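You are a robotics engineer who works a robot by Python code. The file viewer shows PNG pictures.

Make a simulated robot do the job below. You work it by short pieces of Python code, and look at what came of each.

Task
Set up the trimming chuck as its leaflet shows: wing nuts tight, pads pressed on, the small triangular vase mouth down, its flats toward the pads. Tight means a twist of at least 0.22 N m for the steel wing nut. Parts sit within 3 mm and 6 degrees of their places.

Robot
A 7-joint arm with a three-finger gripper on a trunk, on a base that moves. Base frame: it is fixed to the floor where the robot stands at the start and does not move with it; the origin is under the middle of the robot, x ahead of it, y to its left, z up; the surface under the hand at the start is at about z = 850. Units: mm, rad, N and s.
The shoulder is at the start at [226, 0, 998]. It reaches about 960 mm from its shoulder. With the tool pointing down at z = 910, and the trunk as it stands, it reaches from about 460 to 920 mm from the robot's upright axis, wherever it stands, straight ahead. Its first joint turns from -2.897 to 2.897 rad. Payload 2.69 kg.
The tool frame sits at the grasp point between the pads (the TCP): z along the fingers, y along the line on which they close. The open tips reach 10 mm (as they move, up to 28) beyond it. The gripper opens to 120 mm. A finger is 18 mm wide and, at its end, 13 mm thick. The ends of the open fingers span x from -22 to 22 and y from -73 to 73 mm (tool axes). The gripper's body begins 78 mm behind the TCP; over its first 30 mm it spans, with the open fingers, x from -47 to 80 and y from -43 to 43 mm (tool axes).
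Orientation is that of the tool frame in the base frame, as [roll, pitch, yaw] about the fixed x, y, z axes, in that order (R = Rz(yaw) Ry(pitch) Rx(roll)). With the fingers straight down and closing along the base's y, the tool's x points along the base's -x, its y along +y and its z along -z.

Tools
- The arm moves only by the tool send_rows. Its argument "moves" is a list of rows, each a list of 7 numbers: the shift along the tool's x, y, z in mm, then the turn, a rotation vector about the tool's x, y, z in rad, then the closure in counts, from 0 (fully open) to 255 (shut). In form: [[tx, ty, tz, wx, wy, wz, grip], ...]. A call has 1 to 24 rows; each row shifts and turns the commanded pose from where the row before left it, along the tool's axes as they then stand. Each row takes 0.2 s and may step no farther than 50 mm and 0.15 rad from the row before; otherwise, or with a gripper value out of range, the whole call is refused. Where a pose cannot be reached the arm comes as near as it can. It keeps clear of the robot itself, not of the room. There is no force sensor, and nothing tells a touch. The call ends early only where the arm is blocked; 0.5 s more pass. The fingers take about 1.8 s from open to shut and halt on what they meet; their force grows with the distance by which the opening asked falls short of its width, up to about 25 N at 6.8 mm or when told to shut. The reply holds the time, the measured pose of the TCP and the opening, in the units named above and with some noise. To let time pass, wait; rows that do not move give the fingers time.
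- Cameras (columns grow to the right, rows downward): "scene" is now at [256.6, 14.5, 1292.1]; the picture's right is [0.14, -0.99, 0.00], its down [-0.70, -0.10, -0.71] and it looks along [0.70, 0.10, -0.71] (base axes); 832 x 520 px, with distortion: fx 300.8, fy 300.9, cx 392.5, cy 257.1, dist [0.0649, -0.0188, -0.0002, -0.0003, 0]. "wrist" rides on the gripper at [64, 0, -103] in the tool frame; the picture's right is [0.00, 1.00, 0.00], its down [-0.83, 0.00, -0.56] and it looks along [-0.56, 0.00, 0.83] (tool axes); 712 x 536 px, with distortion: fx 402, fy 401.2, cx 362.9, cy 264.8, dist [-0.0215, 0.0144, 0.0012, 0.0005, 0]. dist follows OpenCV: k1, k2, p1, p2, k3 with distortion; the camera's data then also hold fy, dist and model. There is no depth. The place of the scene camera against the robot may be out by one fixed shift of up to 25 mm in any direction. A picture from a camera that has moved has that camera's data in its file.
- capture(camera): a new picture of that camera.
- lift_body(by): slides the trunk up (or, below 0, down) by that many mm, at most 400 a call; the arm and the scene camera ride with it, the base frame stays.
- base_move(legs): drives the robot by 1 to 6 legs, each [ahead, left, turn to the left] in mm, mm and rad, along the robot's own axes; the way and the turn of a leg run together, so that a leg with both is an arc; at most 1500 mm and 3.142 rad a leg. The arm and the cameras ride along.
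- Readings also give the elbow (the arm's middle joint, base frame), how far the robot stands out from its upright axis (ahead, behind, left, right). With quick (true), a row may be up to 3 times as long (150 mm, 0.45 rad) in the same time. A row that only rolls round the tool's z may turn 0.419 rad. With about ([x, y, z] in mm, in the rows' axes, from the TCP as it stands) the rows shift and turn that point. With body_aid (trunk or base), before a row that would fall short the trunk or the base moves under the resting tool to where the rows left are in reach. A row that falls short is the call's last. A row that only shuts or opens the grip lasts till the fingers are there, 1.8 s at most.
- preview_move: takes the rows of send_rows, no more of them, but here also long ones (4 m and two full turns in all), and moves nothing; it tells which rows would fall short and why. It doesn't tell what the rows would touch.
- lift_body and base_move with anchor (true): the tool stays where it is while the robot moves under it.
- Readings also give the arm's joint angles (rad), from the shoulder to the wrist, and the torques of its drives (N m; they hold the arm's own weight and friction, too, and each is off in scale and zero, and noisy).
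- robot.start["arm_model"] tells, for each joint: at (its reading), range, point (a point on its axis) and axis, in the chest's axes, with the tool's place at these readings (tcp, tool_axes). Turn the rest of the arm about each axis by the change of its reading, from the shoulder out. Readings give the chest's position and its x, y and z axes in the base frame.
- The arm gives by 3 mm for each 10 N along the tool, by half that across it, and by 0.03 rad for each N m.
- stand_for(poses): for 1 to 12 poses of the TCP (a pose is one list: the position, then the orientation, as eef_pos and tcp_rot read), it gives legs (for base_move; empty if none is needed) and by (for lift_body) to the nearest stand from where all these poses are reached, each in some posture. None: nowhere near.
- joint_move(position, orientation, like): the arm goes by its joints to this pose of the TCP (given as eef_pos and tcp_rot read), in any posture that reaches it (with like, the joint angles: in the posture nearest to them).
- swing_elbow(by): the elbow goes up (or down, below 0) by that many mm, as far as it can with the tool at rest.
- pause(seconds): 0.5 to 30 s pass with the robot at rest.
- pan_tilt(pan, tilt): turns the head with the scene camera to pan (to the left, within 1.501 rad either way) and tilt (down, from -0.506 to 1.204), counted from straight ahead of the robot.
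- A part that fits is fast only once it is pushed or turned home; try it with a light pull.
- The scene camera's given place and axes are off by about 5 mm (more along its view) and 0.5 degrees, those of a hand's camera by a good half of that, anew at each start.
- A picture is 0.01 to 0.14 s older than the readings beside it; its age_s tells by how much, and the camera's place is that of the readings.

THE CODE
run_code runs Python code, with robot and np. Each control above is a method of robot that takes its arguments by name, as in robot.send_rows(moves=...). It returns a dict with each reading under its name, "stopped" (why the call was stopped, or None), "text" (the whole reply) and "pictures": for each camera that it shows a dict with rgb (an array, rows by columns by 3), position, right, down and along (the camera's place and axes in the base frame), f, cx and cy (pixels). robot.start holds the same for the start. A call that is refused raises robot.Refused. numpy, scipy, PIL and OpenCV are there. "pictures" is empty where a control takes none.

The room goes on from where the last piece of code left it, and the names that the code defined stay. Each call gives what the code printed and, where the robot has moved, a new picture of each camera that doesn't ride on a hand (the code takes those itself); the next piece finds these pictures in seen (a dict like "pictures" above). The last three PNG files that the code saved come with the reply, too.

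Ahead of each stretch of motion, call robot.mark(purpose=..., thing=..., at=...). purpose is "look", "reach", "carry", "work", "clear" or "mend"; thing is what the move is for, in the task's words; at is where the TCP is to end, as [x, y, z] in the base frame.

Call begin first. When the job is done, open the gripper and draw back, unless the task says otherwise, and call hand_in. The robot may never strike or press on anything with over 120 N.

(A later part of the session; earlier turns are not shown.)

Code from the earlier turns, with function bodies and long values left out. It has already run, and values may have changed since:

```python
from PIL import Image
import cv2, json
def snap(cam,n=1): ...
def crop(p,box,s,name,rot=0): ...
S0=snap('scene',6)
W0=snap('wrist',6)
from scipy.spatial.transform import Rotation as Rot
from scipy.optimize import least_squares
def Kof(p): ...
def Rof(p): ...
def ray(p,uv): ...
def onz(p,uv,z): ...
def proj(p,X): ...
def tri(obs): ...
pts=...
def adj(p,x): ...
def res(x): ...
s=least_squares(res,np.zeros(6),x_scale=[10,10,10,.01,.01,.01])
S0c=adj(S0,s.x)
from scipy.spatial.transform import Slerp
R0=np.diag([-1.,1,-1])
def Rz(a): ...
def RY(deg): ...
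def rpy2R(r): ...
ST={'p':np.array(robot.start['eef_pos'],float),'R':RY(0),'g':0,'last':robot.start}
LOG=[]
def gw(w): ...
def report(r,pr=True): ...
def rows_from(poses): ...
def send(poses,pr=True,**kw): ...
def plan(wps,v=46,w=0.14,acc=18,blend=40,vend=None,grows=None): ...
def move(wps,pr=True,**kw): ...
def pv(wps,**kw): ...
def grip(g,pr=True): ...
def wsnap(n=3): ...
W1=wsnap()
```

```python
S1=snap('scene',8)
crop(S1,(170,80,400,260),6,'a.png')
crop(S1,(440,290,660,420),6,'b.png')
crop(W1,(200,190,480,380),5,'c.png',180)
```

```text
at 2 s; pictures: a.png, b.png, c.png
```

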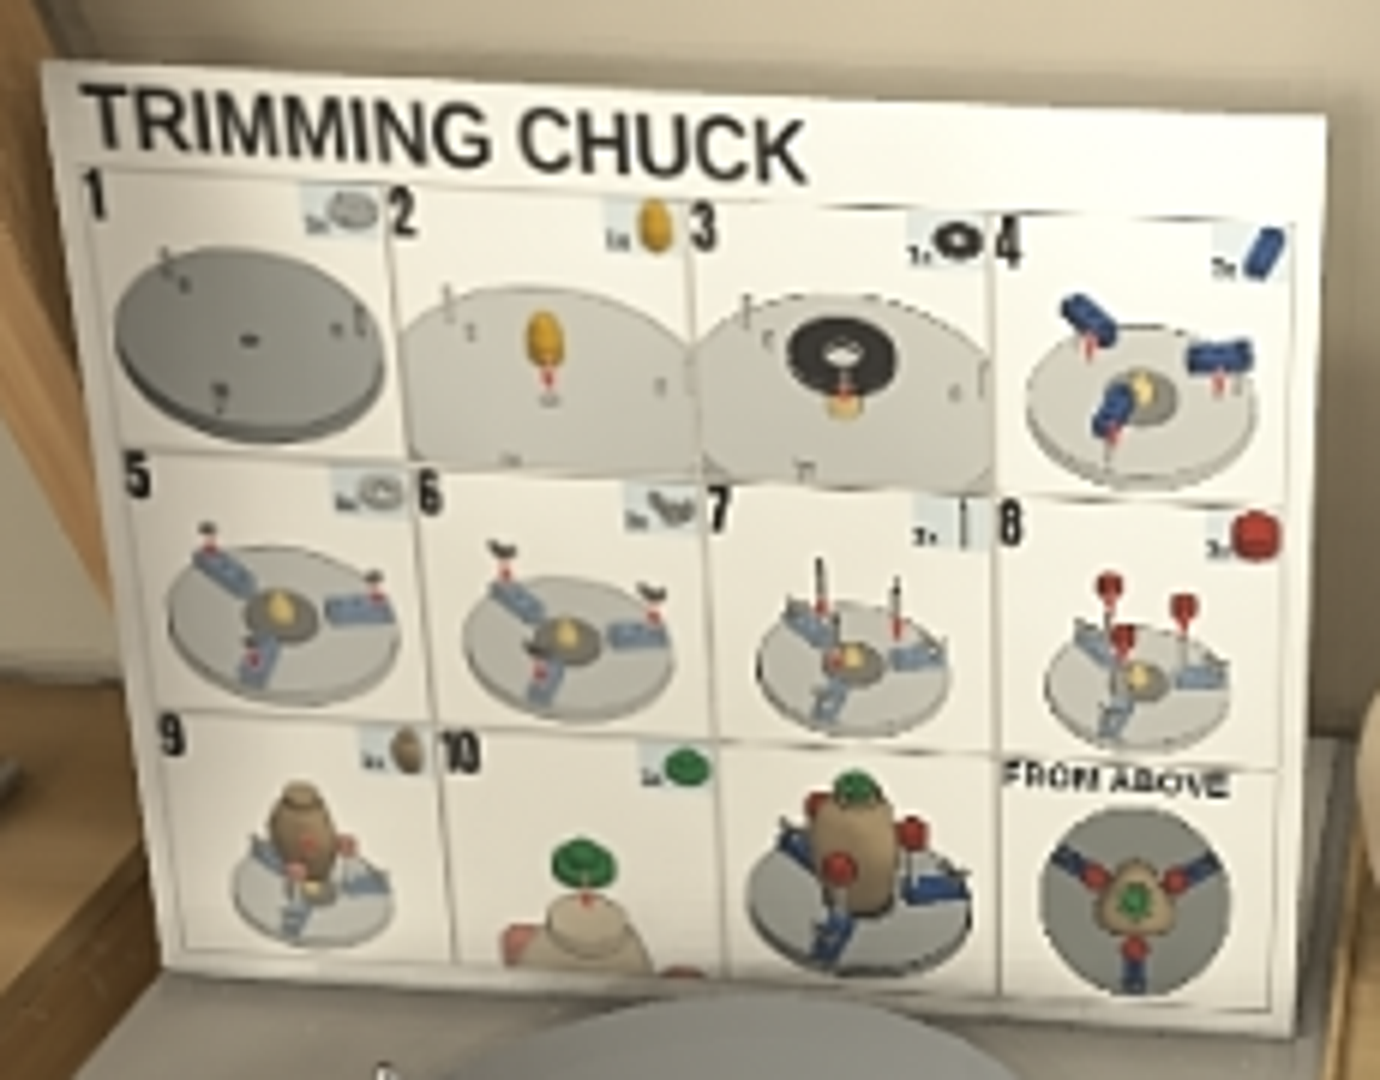

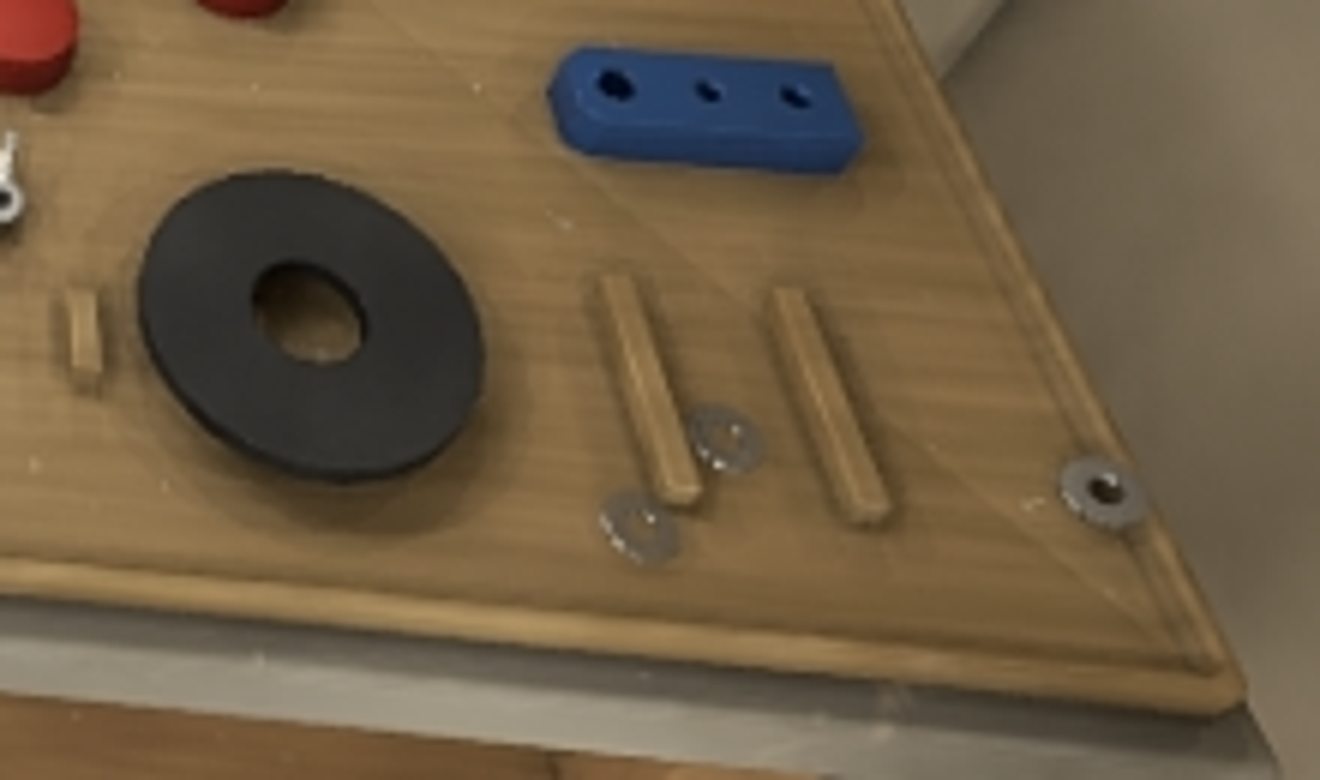

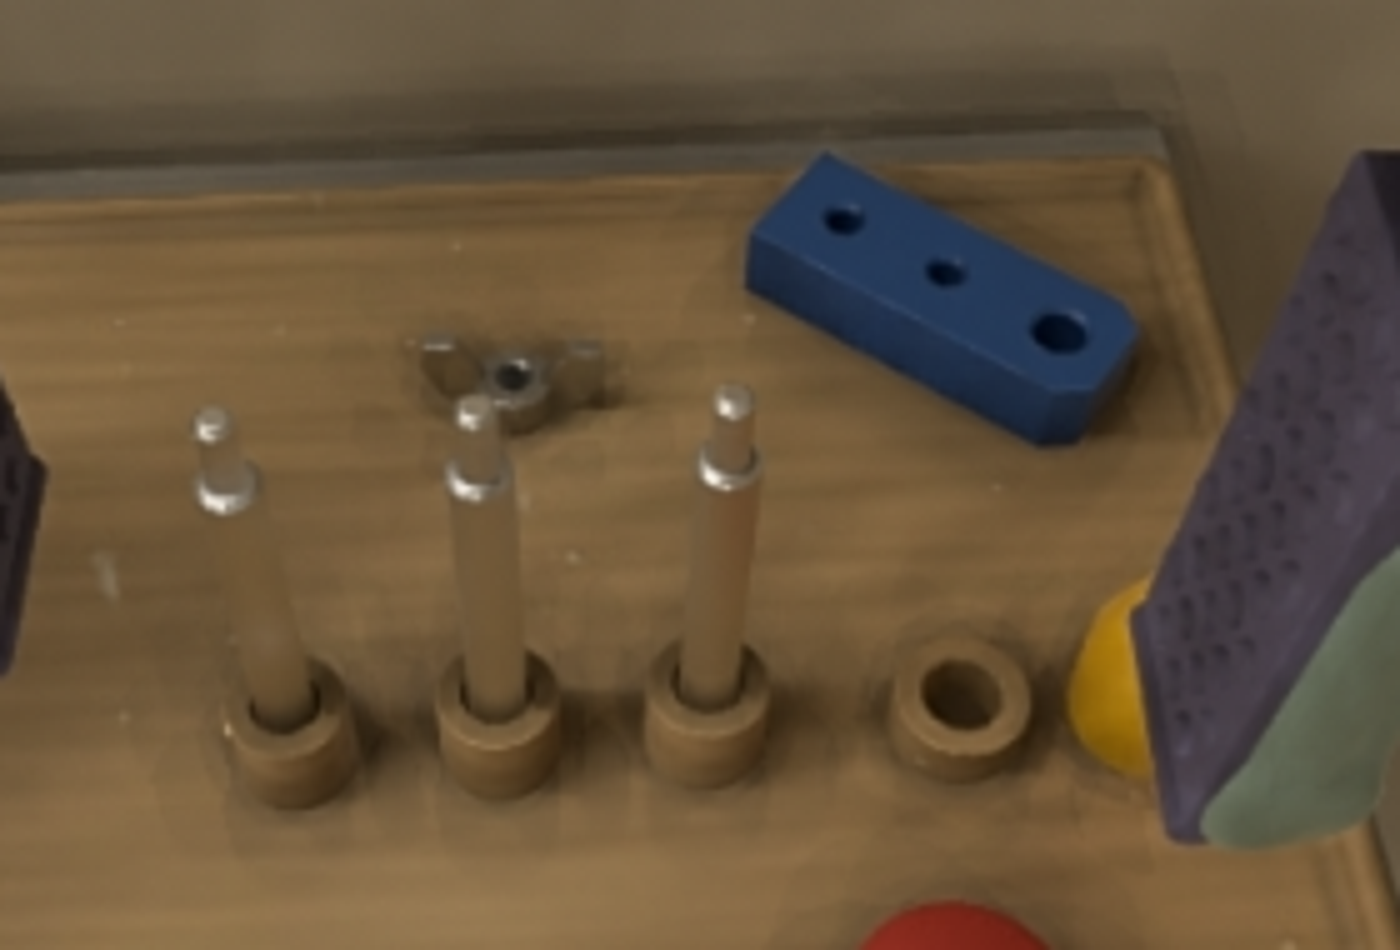

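```python
AM=robot.start['arm_model']
def fk(q,chest=np.array([126.,0.1,998.2]),full=False):
    R=np.eye(3);t=np.zeros(3);pts=[]
    for i in range(7):
        a=np.array(AM['axis'][i]);a=a/np.linalg.norm(a);c=np.array(AM['point'][i])
        pts.append(R@c+t+chest)
        Ri=Rot.from_rotvec(a*(q[i]-AM['at'][i])).as_matrix()
        t=t+R@(c-Ri@c);R=R@Ri
    p=R@np.array(AM['tcp'])+t+chest; Rt=R@np.array(AM['tool_axes']).T
    return (p,Rt,pts) if full else (p,Rt)
print(fk(LOG[-1]['q'],np.array(ST['last']['chest position'])),ST['last']['text'])
def toolcam(p):
    Rc=p['tR'].T@Rof(p); return p['tR'].T@(p['position']-p['tp']),Rc
print(toolcam(W0),toolcam(W1))
TC={'position':np.array([64.,0,-103]),'right':np.array([0,1.,0]),'down':np.array([-.8306,0,-.5569]),'along':np.array([-.5569,0,.8306]),**{k:W0[k] for k in('f','fy','cx','cy','dist')}}
def onx(p,uv,x):
    d=ray(p,uv);o=p['position'];return o+d*(x-o[0])/d[0]
crop(W0,(100,170,260,330),7,'a.png'); crop(W0,(500,170,660,330),7,'b.png'); crop(W1,(200,150,540,330),4,'c.png')
```

```text
(array([ 690.61, -170.46, 1073.34]), array([[-1., -0.,  0.],
       [-0.,  1.,  0.],
       [-0.,  0., -1.]])) clock: 2.0
eef_pos: [690.1, -170.7, 1074.5]
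tcp_rot: [3.139, 0.001, -3.138]
gripper_width: 79.5
joint angles: [1.148, 1.944, -1.14, 1.457, -1.208, 2.011, -2.67]
joint torques: [0.04, 16.29, 9.02, -2.96, -0.14, -0.14, 0.12]
elbow: [390.0, -287.8, 1143.3]
joints allow a turn about the tool's z of: [1.571, -0.349]
trunk travel left (down, up): [-575.0, 38.0]
robot x, y, heading: [0.7, -1.6, 0.0]
stands out: [740.0, 306.0, 306.0, 355.0]
chest position: [126.0, 0.0, 998.6]
chest axes: [[1.0, 0.0, 0.0], [0.0, 1.0, 0.0001], [0.0, -0.0001, 1.0]]
head pan, tilt: [0.143, 0.784]
(array([  64.8 ,   -0.78, -101.4 ]), array([[ 0.  , -0.83, -0.56],
       [ 1.  ,  0.  ,  0.  ],
       [-0.  , -0.56,  0.83]])) (array([  64.5 ,   -0.6 , -101.47]), array([[ 0.  , -0.83, -0.56],
       [ 1.  ,  0.  ,  0.  ],
       [-0.  , -0.56,  0.83]]))
at 2 s; pictures: a.png, b.png, c.png
```

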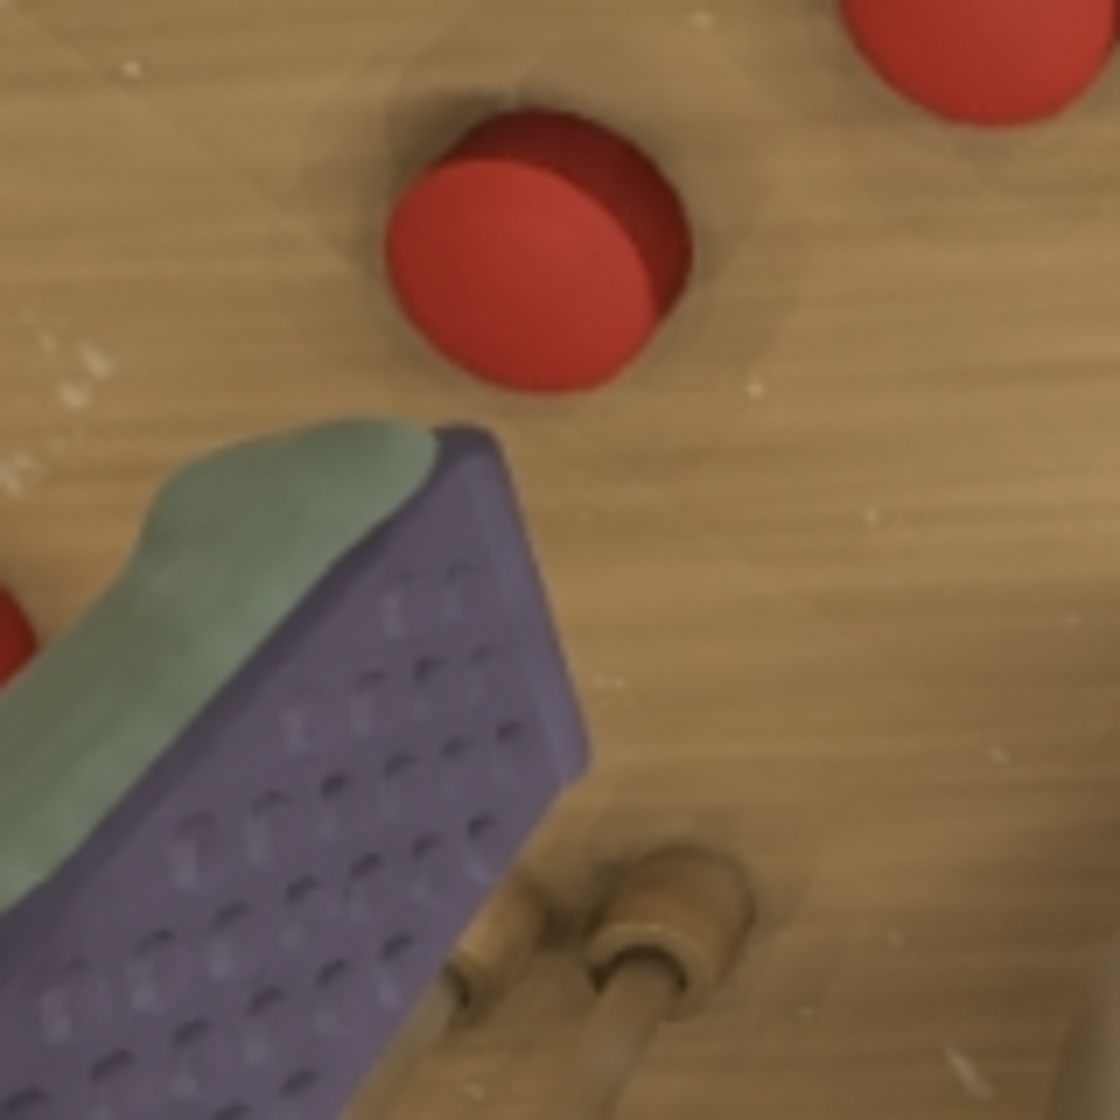

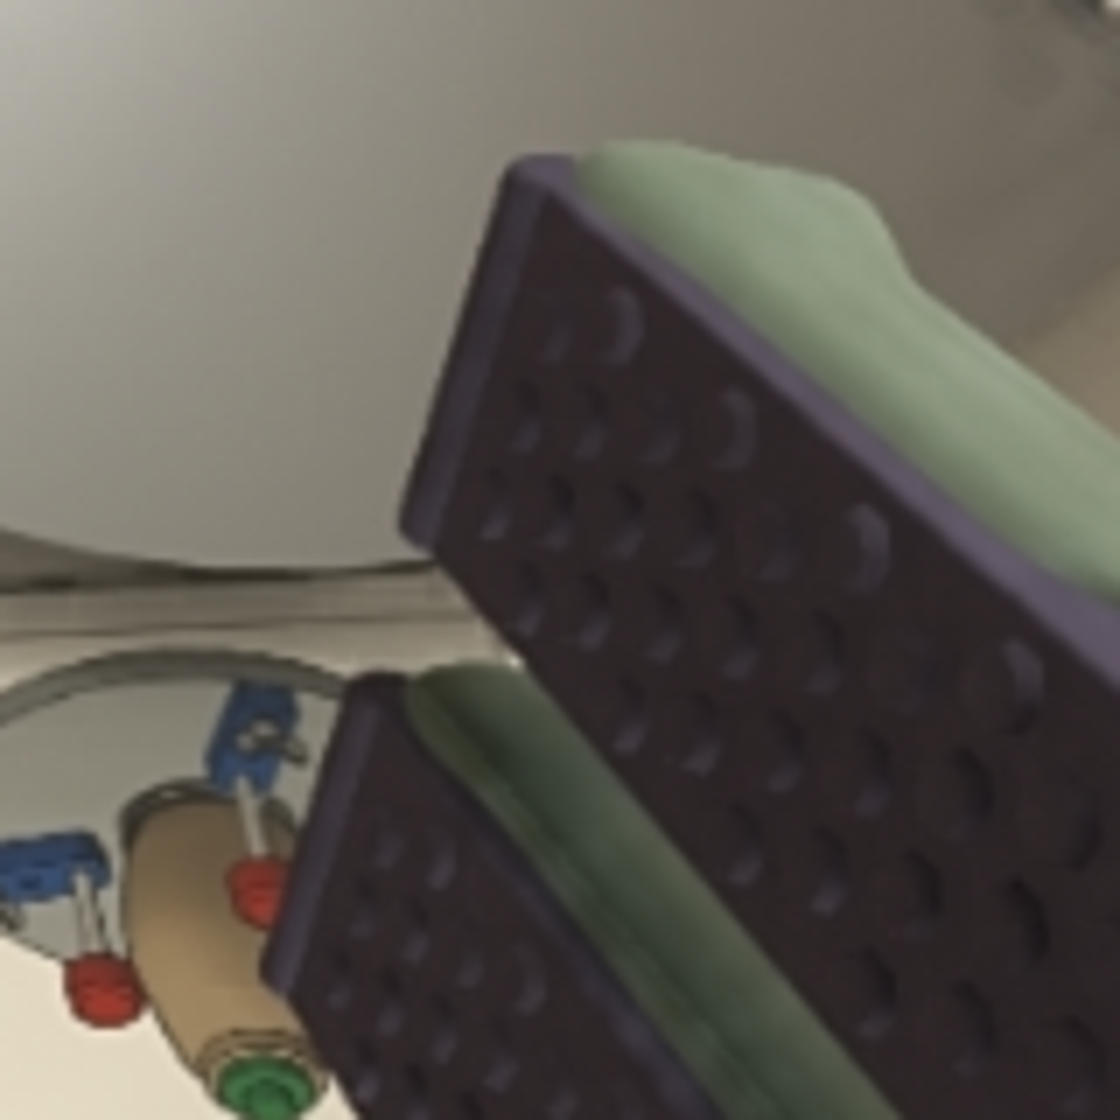

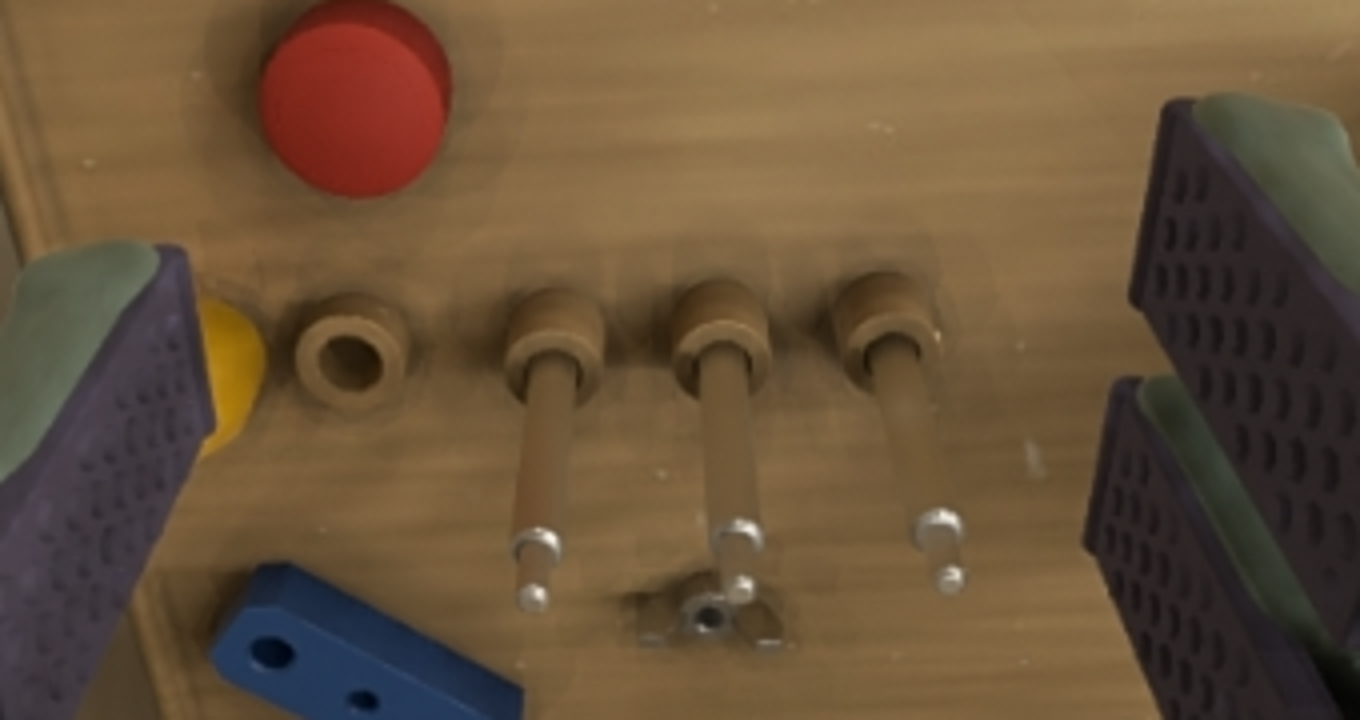

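```python
TIP={119.9:[(170.6,231.6),(184.6,279.5),(573,193),(556.8,246),(549.5,267),(537.3,309.5)],79.5:[(246.5,212),(254,257.5),(490.7,176),(482.3,225.5),(478.5,245.5),(471,286)]}
XS=[8.7,-8.7,21.7,4.3,-4.3,-21.7];SG=[-1,-1,1,1,1,1]
pc,Rc=toolcam(W0); TG=dict(TC); TG['position']=pc; TG['right'],TG['down'],TG['along']=Rc.T
print(np.degrees(Rot.from_matrix(Rof(TG)@Rof(TC).T).as_rotvec()))
for cam in(TC,TG):
  for w,uvs in TIP.items(): print(w,np.array([onx(cam,uv,x)[1:] for uv,x in zip(uvs,XS)]).ravel())
for y in (0,-30,-60,-90):
    print(y); pv([((800,-270,985),RY(y),gw(60)),((806,-272,890),)])
```

```text
[-0.02  0.   -0.27]
119.9 [-54.54  -3.53 -55.15  -2.7   54.56  -6.28  55.84  -4.16  56.67  -2.28  57.4   -1.6 ]
79.5 [-35.91   8.81 -36.43   9.84  36.22   5.42  37.37   8.2   38.06  10.33  38.4   11.29]
119.9 [-55.55  -0.93 -55.95  -0.33  55.41  -2.25  56.39  -0.79  57.16   0.9   57.8    1.26]
79.5 [-36.79  11.7  -37.13  12.44  36.53   9.53  37.54  11.63  38.2   13.56  38.52  14.2 ]
0
8 rows; would fall short: row 5 (row 5: joint 6, 7 at its end (1 is at the shoulder); short by 11.0 mm and 0.0 rad; another posture of the arm reaches the last pose; with body_aid the robot looks for a place from which the rows are in reach)
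-30
8 rows; every row is in reach
-60
12 rows; every row is in reach
-90
15 rows; every row is in reach
at 2 s; pictures: scene
```

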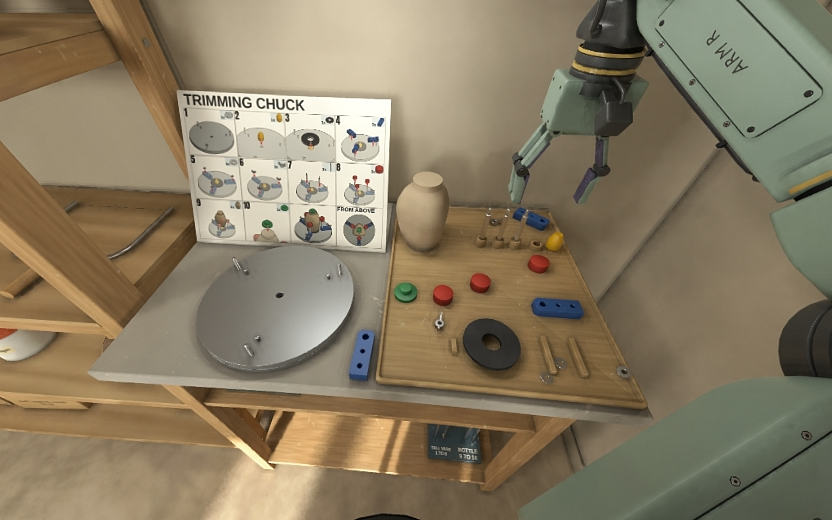

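```python
def ony(p,uv,y):
    d=ray(p,uv);o=p['position'];return o+d*(y-o[1])/d[1]
for cam in(TC,TG):
  for w,uvs in TIP.items(): print(w,np.array([ony(cam,uv,s*w/2)[[0,2]] for uv,s in zip(uvs,SG)]).ravel())
move([((800,-272,985),RY(-30),gw(60))])
W2=wsnap()
crop(W2,(0,0,712,536),2,'a.png',180)
```

```text
119.9 [  3.21   6.34 -15.03   6.04  17.52   3.27  -0.09   3.12  -8.25   3.55 -25.5    2.9 ]
79.5 [  2.78  20.77 -15.33  20.13  17.58  15.98   0.5   15.28  -7.34  15.36 -24.72  15.31]
119.9 [  4.19   7.14 -14.03   7.    18.21   5.77   0.53   5.47  -7.63   5.83 -24.88   5.03]
79.5 [  4.09  20.99 -13.99  20.63  17.98  19.11   0.81  18.15  -7.05  18.13 -24.41  17.83]
t 3.8 p [ 800.4 -272.9  983.9] err [ 0.4 -0.9 -1.1] rot err deg [0.12 0.13 0.06] w 59.6 g 128 
   q [0.935, 1.857, -1.396, 0.942, -1.429, 1.878, -2.564] tq [-0.42, 20.84, 7.59, -1.64, 0.03, 0.03, 0.0] stop None
at 4 s; pictures: scene, a.png
```

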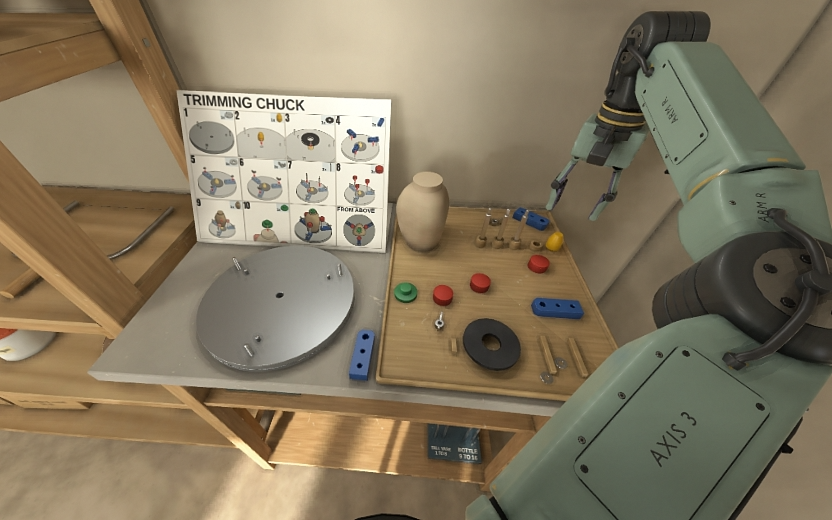

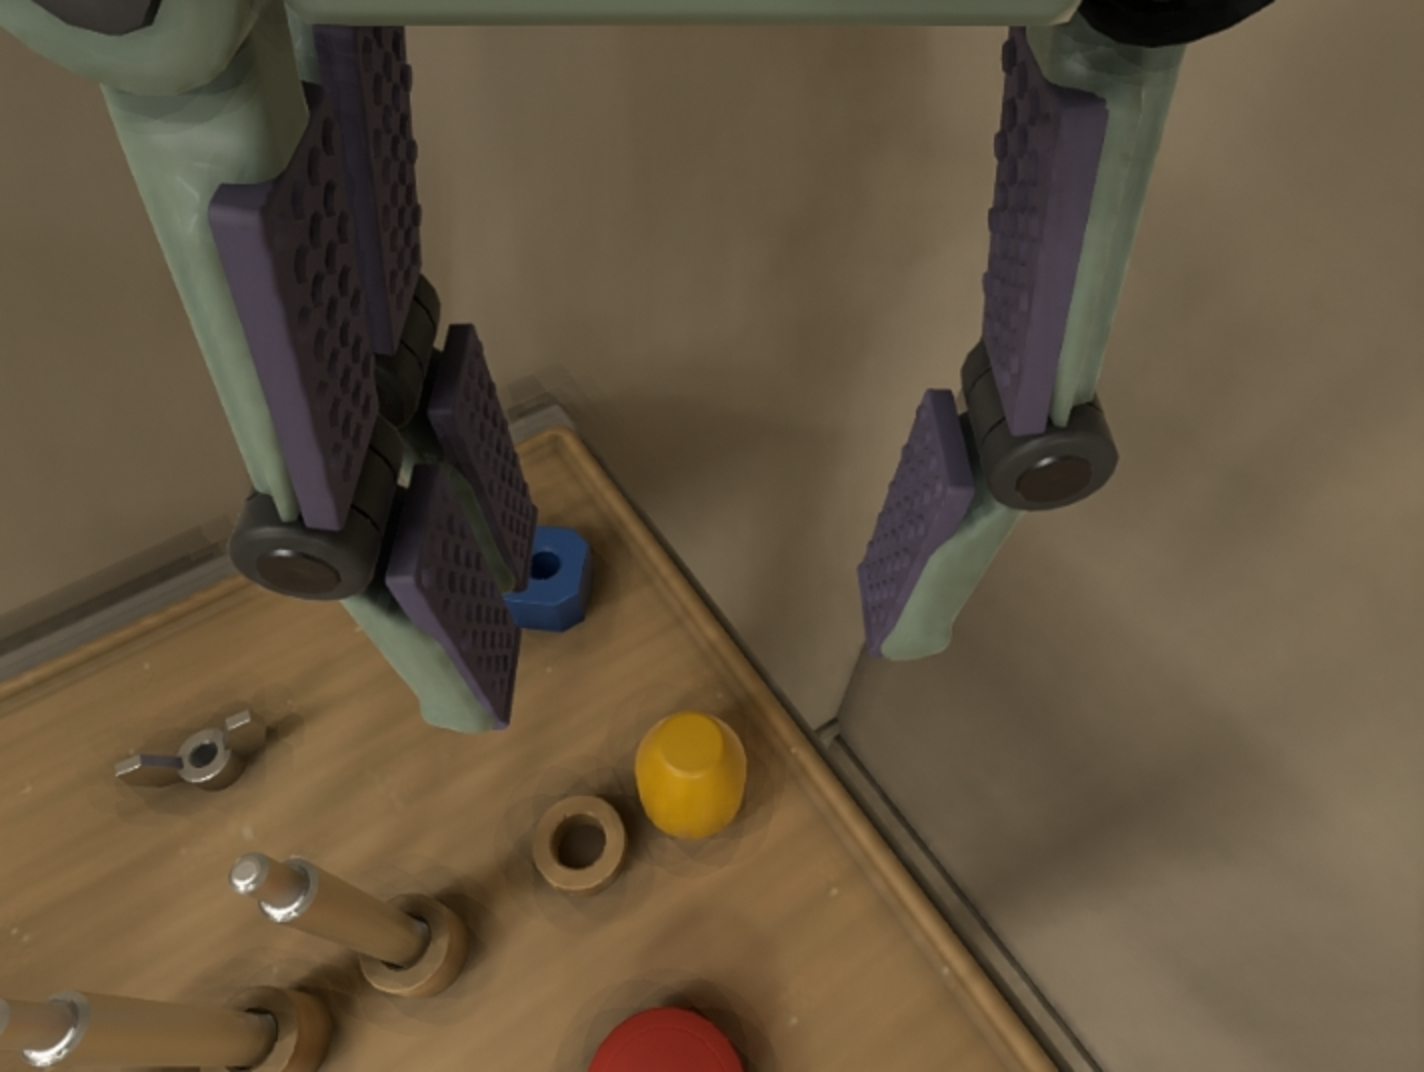

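```python
for i in range(4):
    p=robot.capture(camera='wrist')['pictures']['wrist']; print(p['position'],np.round(p['along']*1e4),np.round(p['right']*1e4))
print(toolcam(W2))
def gcrop(p,box,s,name=None,marks=(),curves=(),step=None,gain=1):
    """zoomed crop with pixel grid ticks (unrotated)"""
    from PIL import ImageDraw
    a=p['rgb'] if isinstance(p,dict) else p
    if gain!=1: a=np.clip(255*(a/255.)**(1/gain),0,255).astype(np.uint8)
    box=[int(round(b)) for b in box]
    im=Image.fromarray(a).crop(box); im=im.resize((im.width*s,im.height*s),Image.BICUBIC); d=ImageDraw.Draw(im)
    step=step or (10 if s>=5 else 20 if s>=3 else 50)
    T=lambda u,v:((u-box[0]+.5)*s,(v-box[1]+.5)*s)
    for u in range(-(-box[0]//step)*step,box[2],step):
        x=T(u,0)[0]; d.line([x,0,x,8],fill=(0,255,255)); d.text((x+2,8),str(u),fill=(0,255,255))
    for v in range(-(-box[1]//step)*step,box[3],step):
        y=T(0,v)[1]; d.line([0,y,8,y],fill=(0,255,255)); d.text((10,y-5),str(v),fill=(0,255,255))
    for m in marks:
        x,y=T(*m); d.line([x-5,y,x+5,y],fill=(255,0,255)); d.line([x,y-5,x,y+5],fill=(255,0,255))
    for c in curves:
        for q in c:
            x,y=T(*q); d.ellipse([x-.8,y-.8,x+.8,y+.8],fill=(0,255,0))
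    if name: im.save(name)
    return im
def mont(ims,name,cols=None):
    cols=cols or len(ims); w=max(i.width for i in ims); h=max(i.height for i in ims); rows=-(-len(ims)//cols)
    M=Image.new('RGB',(w*cols,h*rows))
    for k,i in enumerate(ims): M.paste(i,((k%cols)*w,(k//cols)*h))
    M.save(name)
gcrop(W2,(320,90,480,200),8,'a.png'); gcrop(W2,(470,0,712,200),6,'b.png')
```

```text
[ 743.9 -241.  1086.9] [ 4821. -2727. -8326.] [4957. 8685.   27.]
[ 743.9 -241.  1086.9] [ 4821. -2727. -8326.] [4957. 8685.   27.]
[ 743.9 -241.  1086.9] [ 4821. -2727. -8326.] [4957. 8685.   27.]
[ 743.9 -241.  1086.9] [ 4821. -2727. -8326.] [4957. 8685.   27.]
(array([  65.19,   -0.5 , -102.81]), array([[ 0.  , -0.83, -0.56],
       [ 1.  ,  0.  ,  0.  ],
       [-0.  , -0.56,  0.83]]))
at 4 s; pictures: a.png, b.png
```

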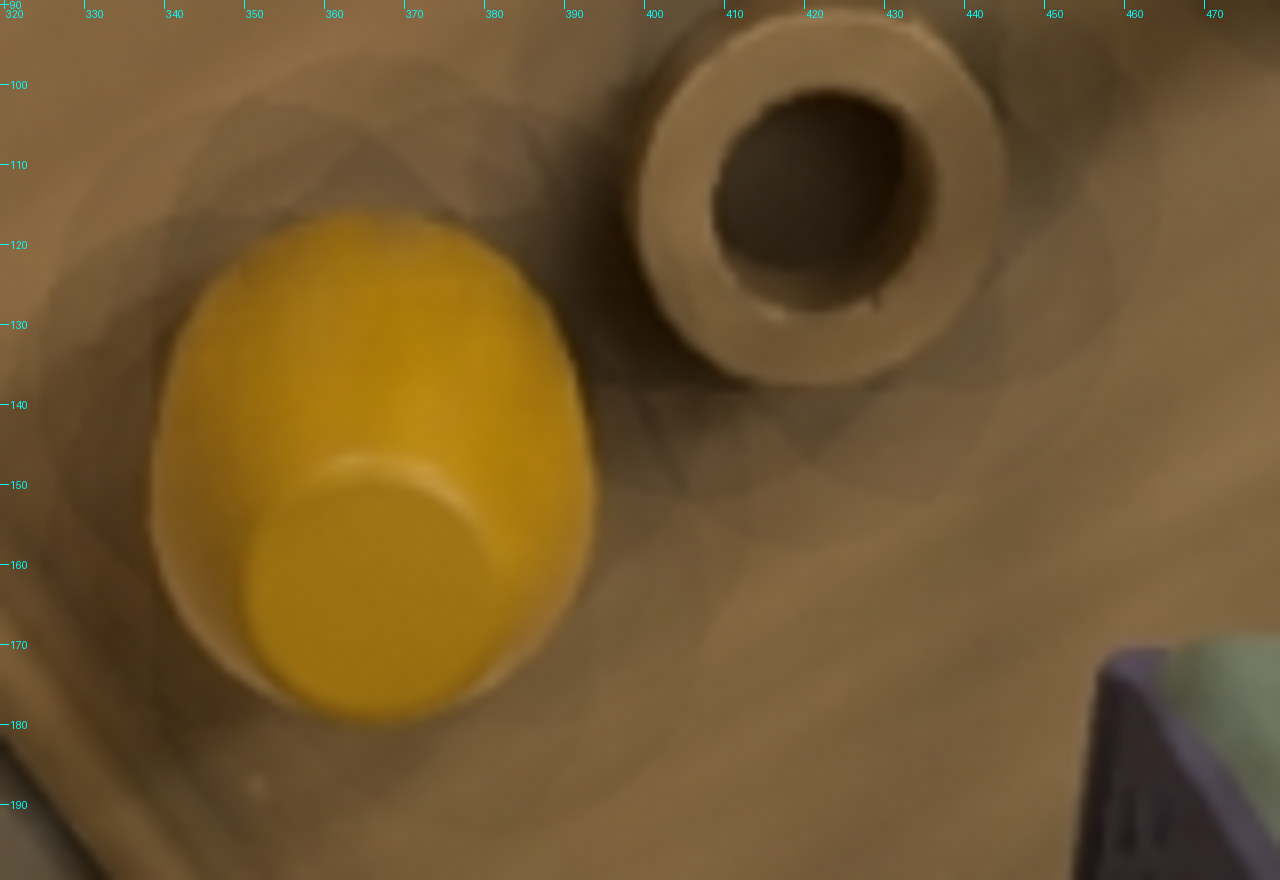

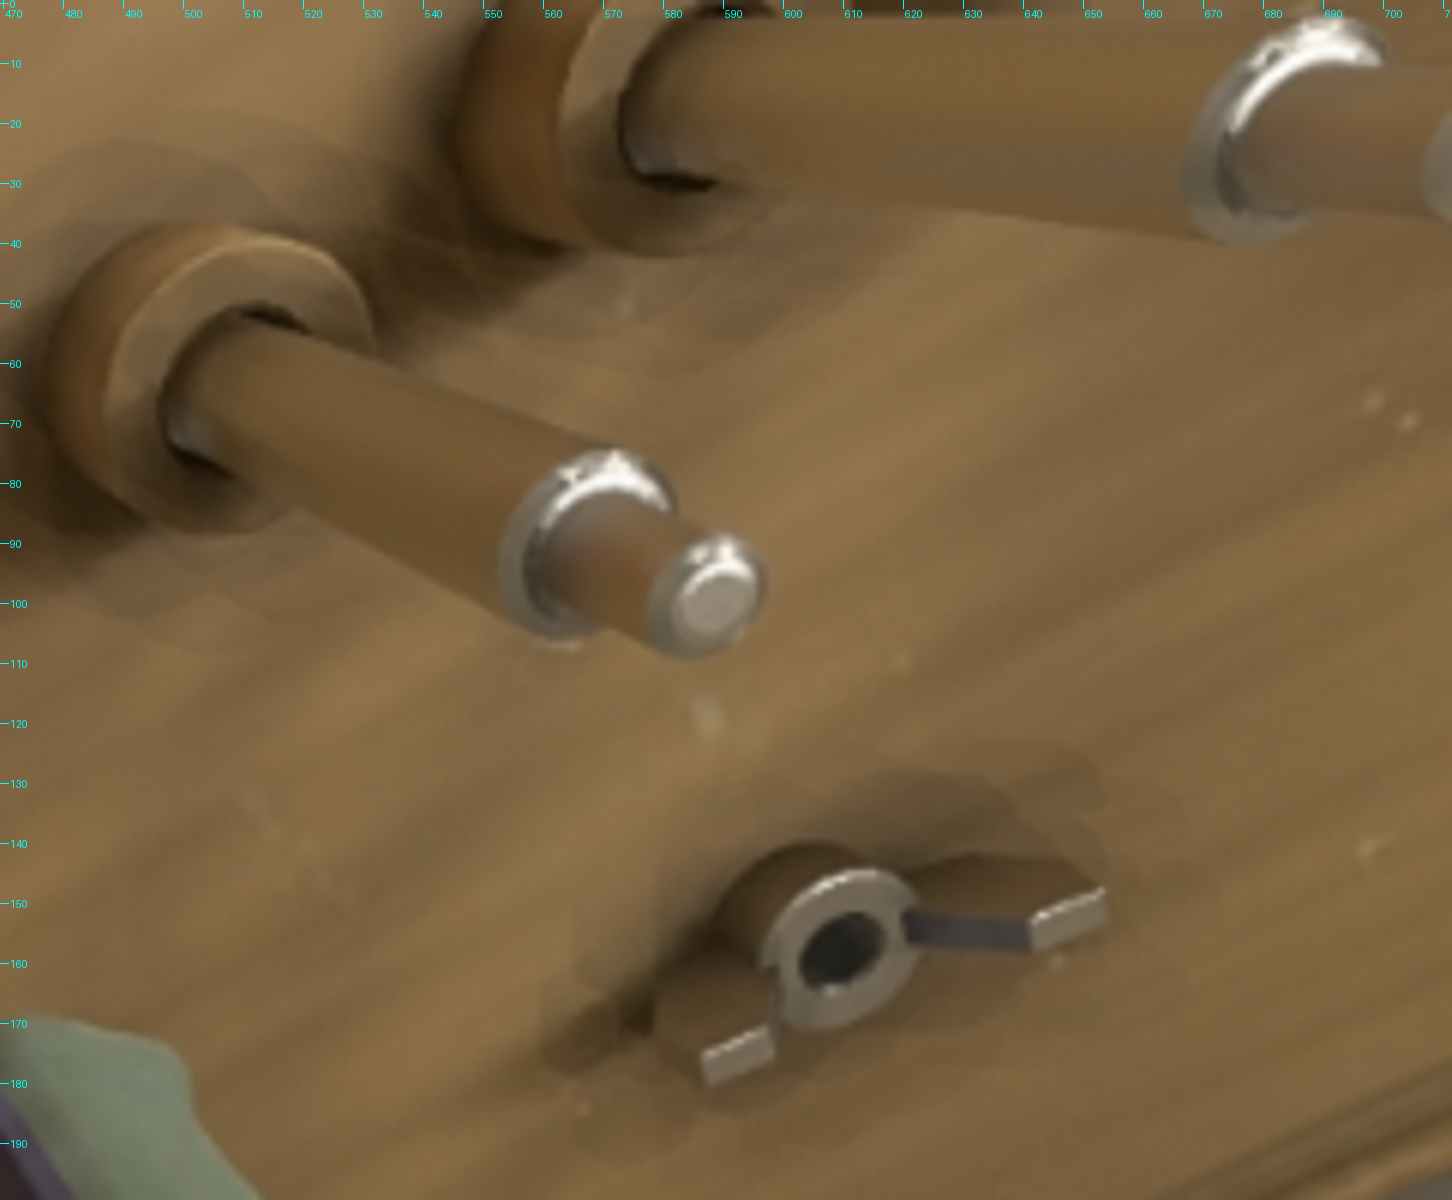

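```python
from scipy.ndimage import map_coordinates, gaussian_filter, gaussian_filter1d
def circ(p,uv0,r,z,pol=0,arc=None,srch=4,chan=None,fixr=False,it=3,sig=0.7):
    """fit horizontal circle edge at height z. pol=+1: brighter outside. arc: list of (a0,a1) deg in base frame"""
    img=p['rgb'].astype(float)
    if chan is not None: img=(img@np.array(chan,float))[...,None]
    elif pol: img=img.mean(2)[...,None]
    img=gaussian_filter(img,(sig,sig,0))
    c=onz(p,uv0,z)[:2] if len(uv0)==2 else np.array(uv0[:2],float)
    th=np.radians(np.concatenate([np.arange(a,b,4) for a,b in (arc or [(0,360)])]))
    for k in range(it):
        D=np.c_[np.cos(th),np.sin(th)]
        P=lambda rr:proj(p,np.c_[c+rr*D,np.full(len(th),z)])
        a=P(r);n=P(r+.1)-a;n/=np.linalg.norm(n,axis=1)[:,None]
        sr=srch if k==0 else max(1.5,srch/(1+k))
        t=np.arange(-sr-.5,sr+.51,.1);Q=a[:,None]+t[None,:,None]*n[:,None]
        pr=np.stack([map_coordinates(img[...,j],[Q[...,1],Q[...,0]],order=1,mode='nearest') for j in range(img.shape[2])],-1)
        g=gaussian_filter1d(pr,5,axis=1,order=1,mode='nearest'); g=pol*g[...,0] if pol else np.linalg.norm(g,axis=2)
        i=g[:,4:-4].argmax(1)+4;E=Q[np.arange(len(th)),i];wt=np.clip(g[np.arange(len(th)),i],0,None);wt=np.minimum(wt/(np.median(wt)+1e-9),1)
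        XY=onz(p,E,z)[:,:2];mmpp=0.1/np.linalg.norm(P(r+.1)-a,axis=1).mean()
        s=least_squares(lambda x:wt*(np.linalg.norm(XY-x[:2],axis=1)-(r if fixr else x[2])),np.r_[c,r],loss='cauchy',f_scale=.4*mmpp)
        c=s.x[:2]; r=r if fixr else s.x[2]
    C=np.r_[c,z]
    return dict(c=C,r=r,uv=proj(p,C),E=E,rms=np.median(abs(s.fun))/mmpp,curve=ring3(p,C,r))
def ring3(p,C,r,n=90):
    th=np.linspace(0,2*np.pi,n);return proj(p,np.array(C)+r*np.c_[np.cos(th),np.sin(th),0*th])
def showfit(p,f,s=None,pad=8,gain=1):
    u0,v0=f['curve'].min(0)-pad;u1,v1=f['curve'].max(0)+pad; s=s or max(1,int(330/max(u1-u0,v1-v0)))
    return gcrop(p,(u0,v0,u1,v1),s,marks=[f['uv']],curves=[f['curve']],gain=gain)
def unrot(x,y): return (711-(x/2-.25),535-(y/2-.25))
IM={'W0':W0,'W1':W1,'W2':W2,'S1':S1}
OBS={}
jobs=[('W2','sock',(422.2,114.3),7,865,1),('W1','sock',(287.5,240),7,865,1),('W2','nut2',(609.8,157.6),3.3,866,1),('W1','nut2',(377,304.3),3.3,866,1),
('W2','s3big',unrot(545,565),5.5,872,1),('W1','s3big',(267.6,312.8),5.5,872,1),('W1','s2big',unrot(826,1045),5.5,872,1),('W0','s2big',(51.5,169.5),5.5,872,1),
('W1','s2mid',unrot(906,1041),3.5,872,1),('W0','s2mid',(23.5,170.5),3.5,872,1),('W1','s2end',unrot(982,1036),3.5,872,1),
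('W1','red2',unrot(521,903),17,876,0),('W0','red2',(174,209),17,876,0),('W1','red3',unrot(847,715),17,876,0),('W2','conetop',(366,164),7,905,0)]
ims=[]
for im,k,uv,r,z,pol in jobs:
    f=circ(IM[im],uv,r,z,pol,srch=3); OBS[im,k]=f['uv']; print(im,k,f['c'],round(f['r'],2),f['uv'],round(f['rms'],2)); ims.append(showfit(IM[im],f))
mont(ims,'a.png',4)
```

```text
W2 sock [ 804.54 -238.53  865.  ] 7.23 [422.29 114.75] 0.1
W1 sock [ 807.97 -236.85  865.  ] 7.18 [287.14 240.49] 0.1
W2 nut2 [ 877.87 -156.33  866.  ] 3.6 [609.82 157.85] 0.21
W1 nut2 [ 879.73 -154.52  866.  ] 3.07 [376.98 303.69] 0.13
W2 s3big [ 884.43 -265.02  872.  ] 5.12 [439.42 252.83] 0.11
W1 s3big [ 886.82 -262.66  872.  ] 5.09 [267.72 312.72] 0.11
W1 s2big [ 633.   -212.14  872.  ] 5.47 [298.12  11.71] 0.11
W0 s2big [ 635.9  -215.58  872.  ] 5.03 [ 51.05 168.52] 0.09
W1 s2mid [ 634.54 -238.14  872.  ] 3.62 [257.97  14.29] 0.13
W0 s2mid [ 637.58 -241.36  872.  ] 3.27 [ 24.03 170.23] 0.13
W1 s2end [ 636.22 -262.46  872.  ] 3.78 [220.71  17.16] 0.11
W1 red2 [ 674.33 -108.78  876.  ] 18.06 [451.57  83.03] 0.1
W0 red2 [ 675.86 -110.41  876.  ] 18.03 [173.58 209.59] 0.11
W1 red3 [ 744.49 -228.9   876.  ] 18.07 [287.39 177.92] 0.11
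W2 conetop [ 801.02 -271.35  905.  ] 7.2 [366.08 164.48] 0.28
at 4 s; pictures: a.png
```

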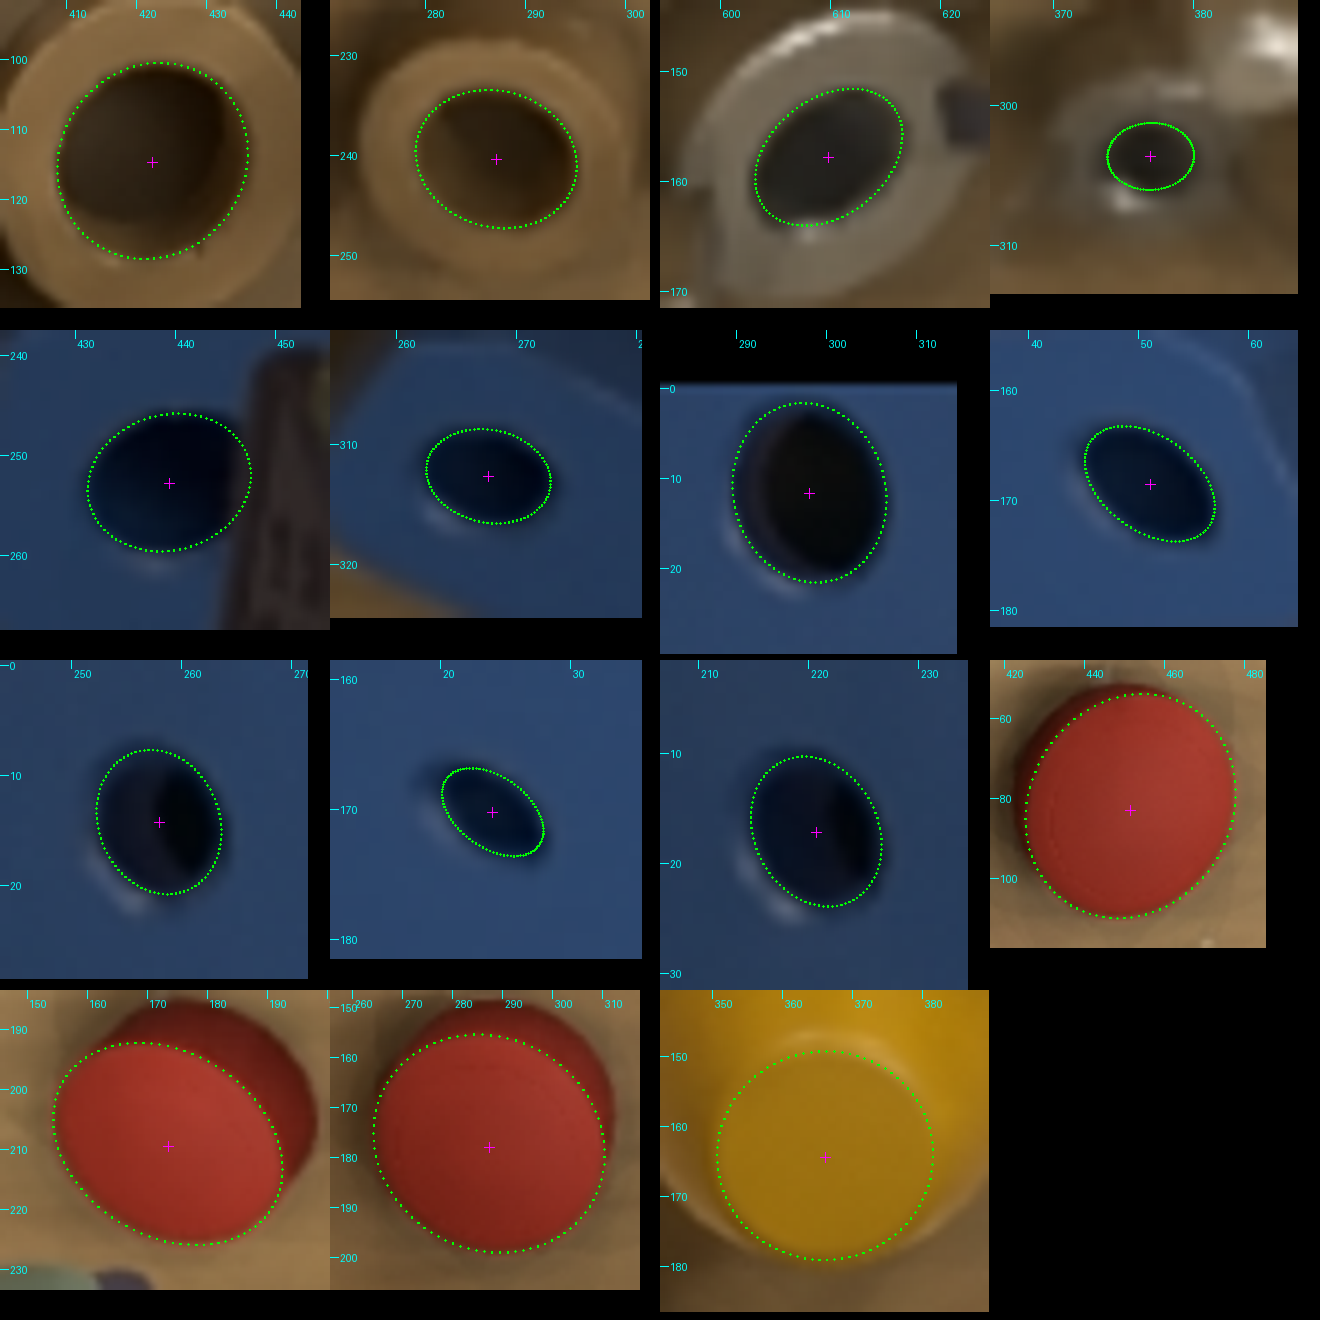

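```python
mont([gcrop(W2,(255,190,305,270),8),gcrop(W2,(430,160,480,295),6),gcrop(W0,(155,335,205,365),9),gcrop(W1,(320,275,450,315),6)],'a.png',2)
ims=[]
for im,k,uv,r,z,pol in [('S1','sock',(536.3,243.6),7,865,1),('S1','s2big',(542.4,303.6),5.2,872,1),('S1','s2mid',(557.5,304.6),3.5,872,1),('S1','s2end',(572.3,305.6),3.6,872,1),('S1','s3big',(542.2,220),5.2,872,1),
 ('S1','red2',(481,280),18,876,0),('S1','red3',(539.3,261.5),18,876,0),('S1','red1',(443,292),18,876,0),('W0','red1',(239,169),18,876,0),('S1','hole',(279.6,295),7,868,1),('W0','hole',(577,118),7,868,1),
 ('S1','s1big',(365.2,336.3),5.2,868,1),('W0','s1big',(378.8,36.8),5.2,868,1),('S1','nut1',(439.3,322.8),3.5,866,1),('W0','nut1',(234.6,96),3.5,866,1),('W0','vase',(287.5,408.5),27,1013,0),('S1','vase',(427.6,179),27,1013,0),('W0','ring',(124.5,59.5),17,872,-1),('S1','ring',(491.5,341.7),17,872,-1)]:
    f=circ(IM[im],uv,r,z,pol,srch=2 if im=='S1' else 3); OBS[im,k]=f['uv']; print(im,k,f['c'],round(f['r'],2),f['uv'],round(f['rms'],2)); ims.append(showfit(IM[im],f))
mont(ims,'b.png',5)
```

```text
S1 sock [ 764.44 -214.62  865.  ] 6.27 [536.04 243.34] 0.08
S1 s2big [ 600.03 -191.9   872.  ] 4.5 [542.07 303.76] 0.12
S1 s2mid [ 601.12 -216.26  872.  ] 2.91 [557.4  305.03] 0.13
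S1 s2end [ 602.77 -238.84  872.  ] 3.01 [571.68 305.93] 0.13
S1 s3big [ 836.63 -237.47  872.  ] 4.49 [541.88 220.29] 0.11
S1 red2 [636.   -92.61 876.  ] 17.15 [480.57 279.71] 0.1
S1 red3 [ 701.63 -205.78  876.  ] 17.11 [539.39 260.51] 0.13
S1 red1 [597.86 -25.91 876.  ] 17.09 [442.92 291.86] 0.1
W0 red1 [635.26 -40.33 876.  ] 18.03 [238.74 169.41] 0.1
S1 hole [557.03 259.3  868.  ] 5.9 [279.13 294.91] 0.1
W0 hole [589.97 258.43 868.  ] 6.74 [576.76 117.81] 0.11
S1 s1big [497.45  92.67 868.  ] 4.98 [365.1  336.37] 0.09
W0 s1big [528.97  84.65 868.  ] 5.37 [378.63  36.23] 0.19
S1 nut1 [540.89 -22.21 866.  ] 2.93 [439.16 322.5 ] 0.09
W0 nut1 [573.74 -36.36 866.  ] 3.32 [234.57  95.77] 0.1
W0 vase [ 796.03    9.14 1013.  ] 28.49 [287.17 409.16] 0.08
S1 vase [ 738.46   21.38 1013.  ] 26.12 [427.27 178.63] 0.1
W0 ring [ 546.09 -118.53  872.  ] 17.95 [124.2   60.76] 0.14
S1 ring [ 519.52 -101.33  872.  ] 18.13 [490.91 338.76] 0.02
at 4 s; pictures: a.png, b.png
```

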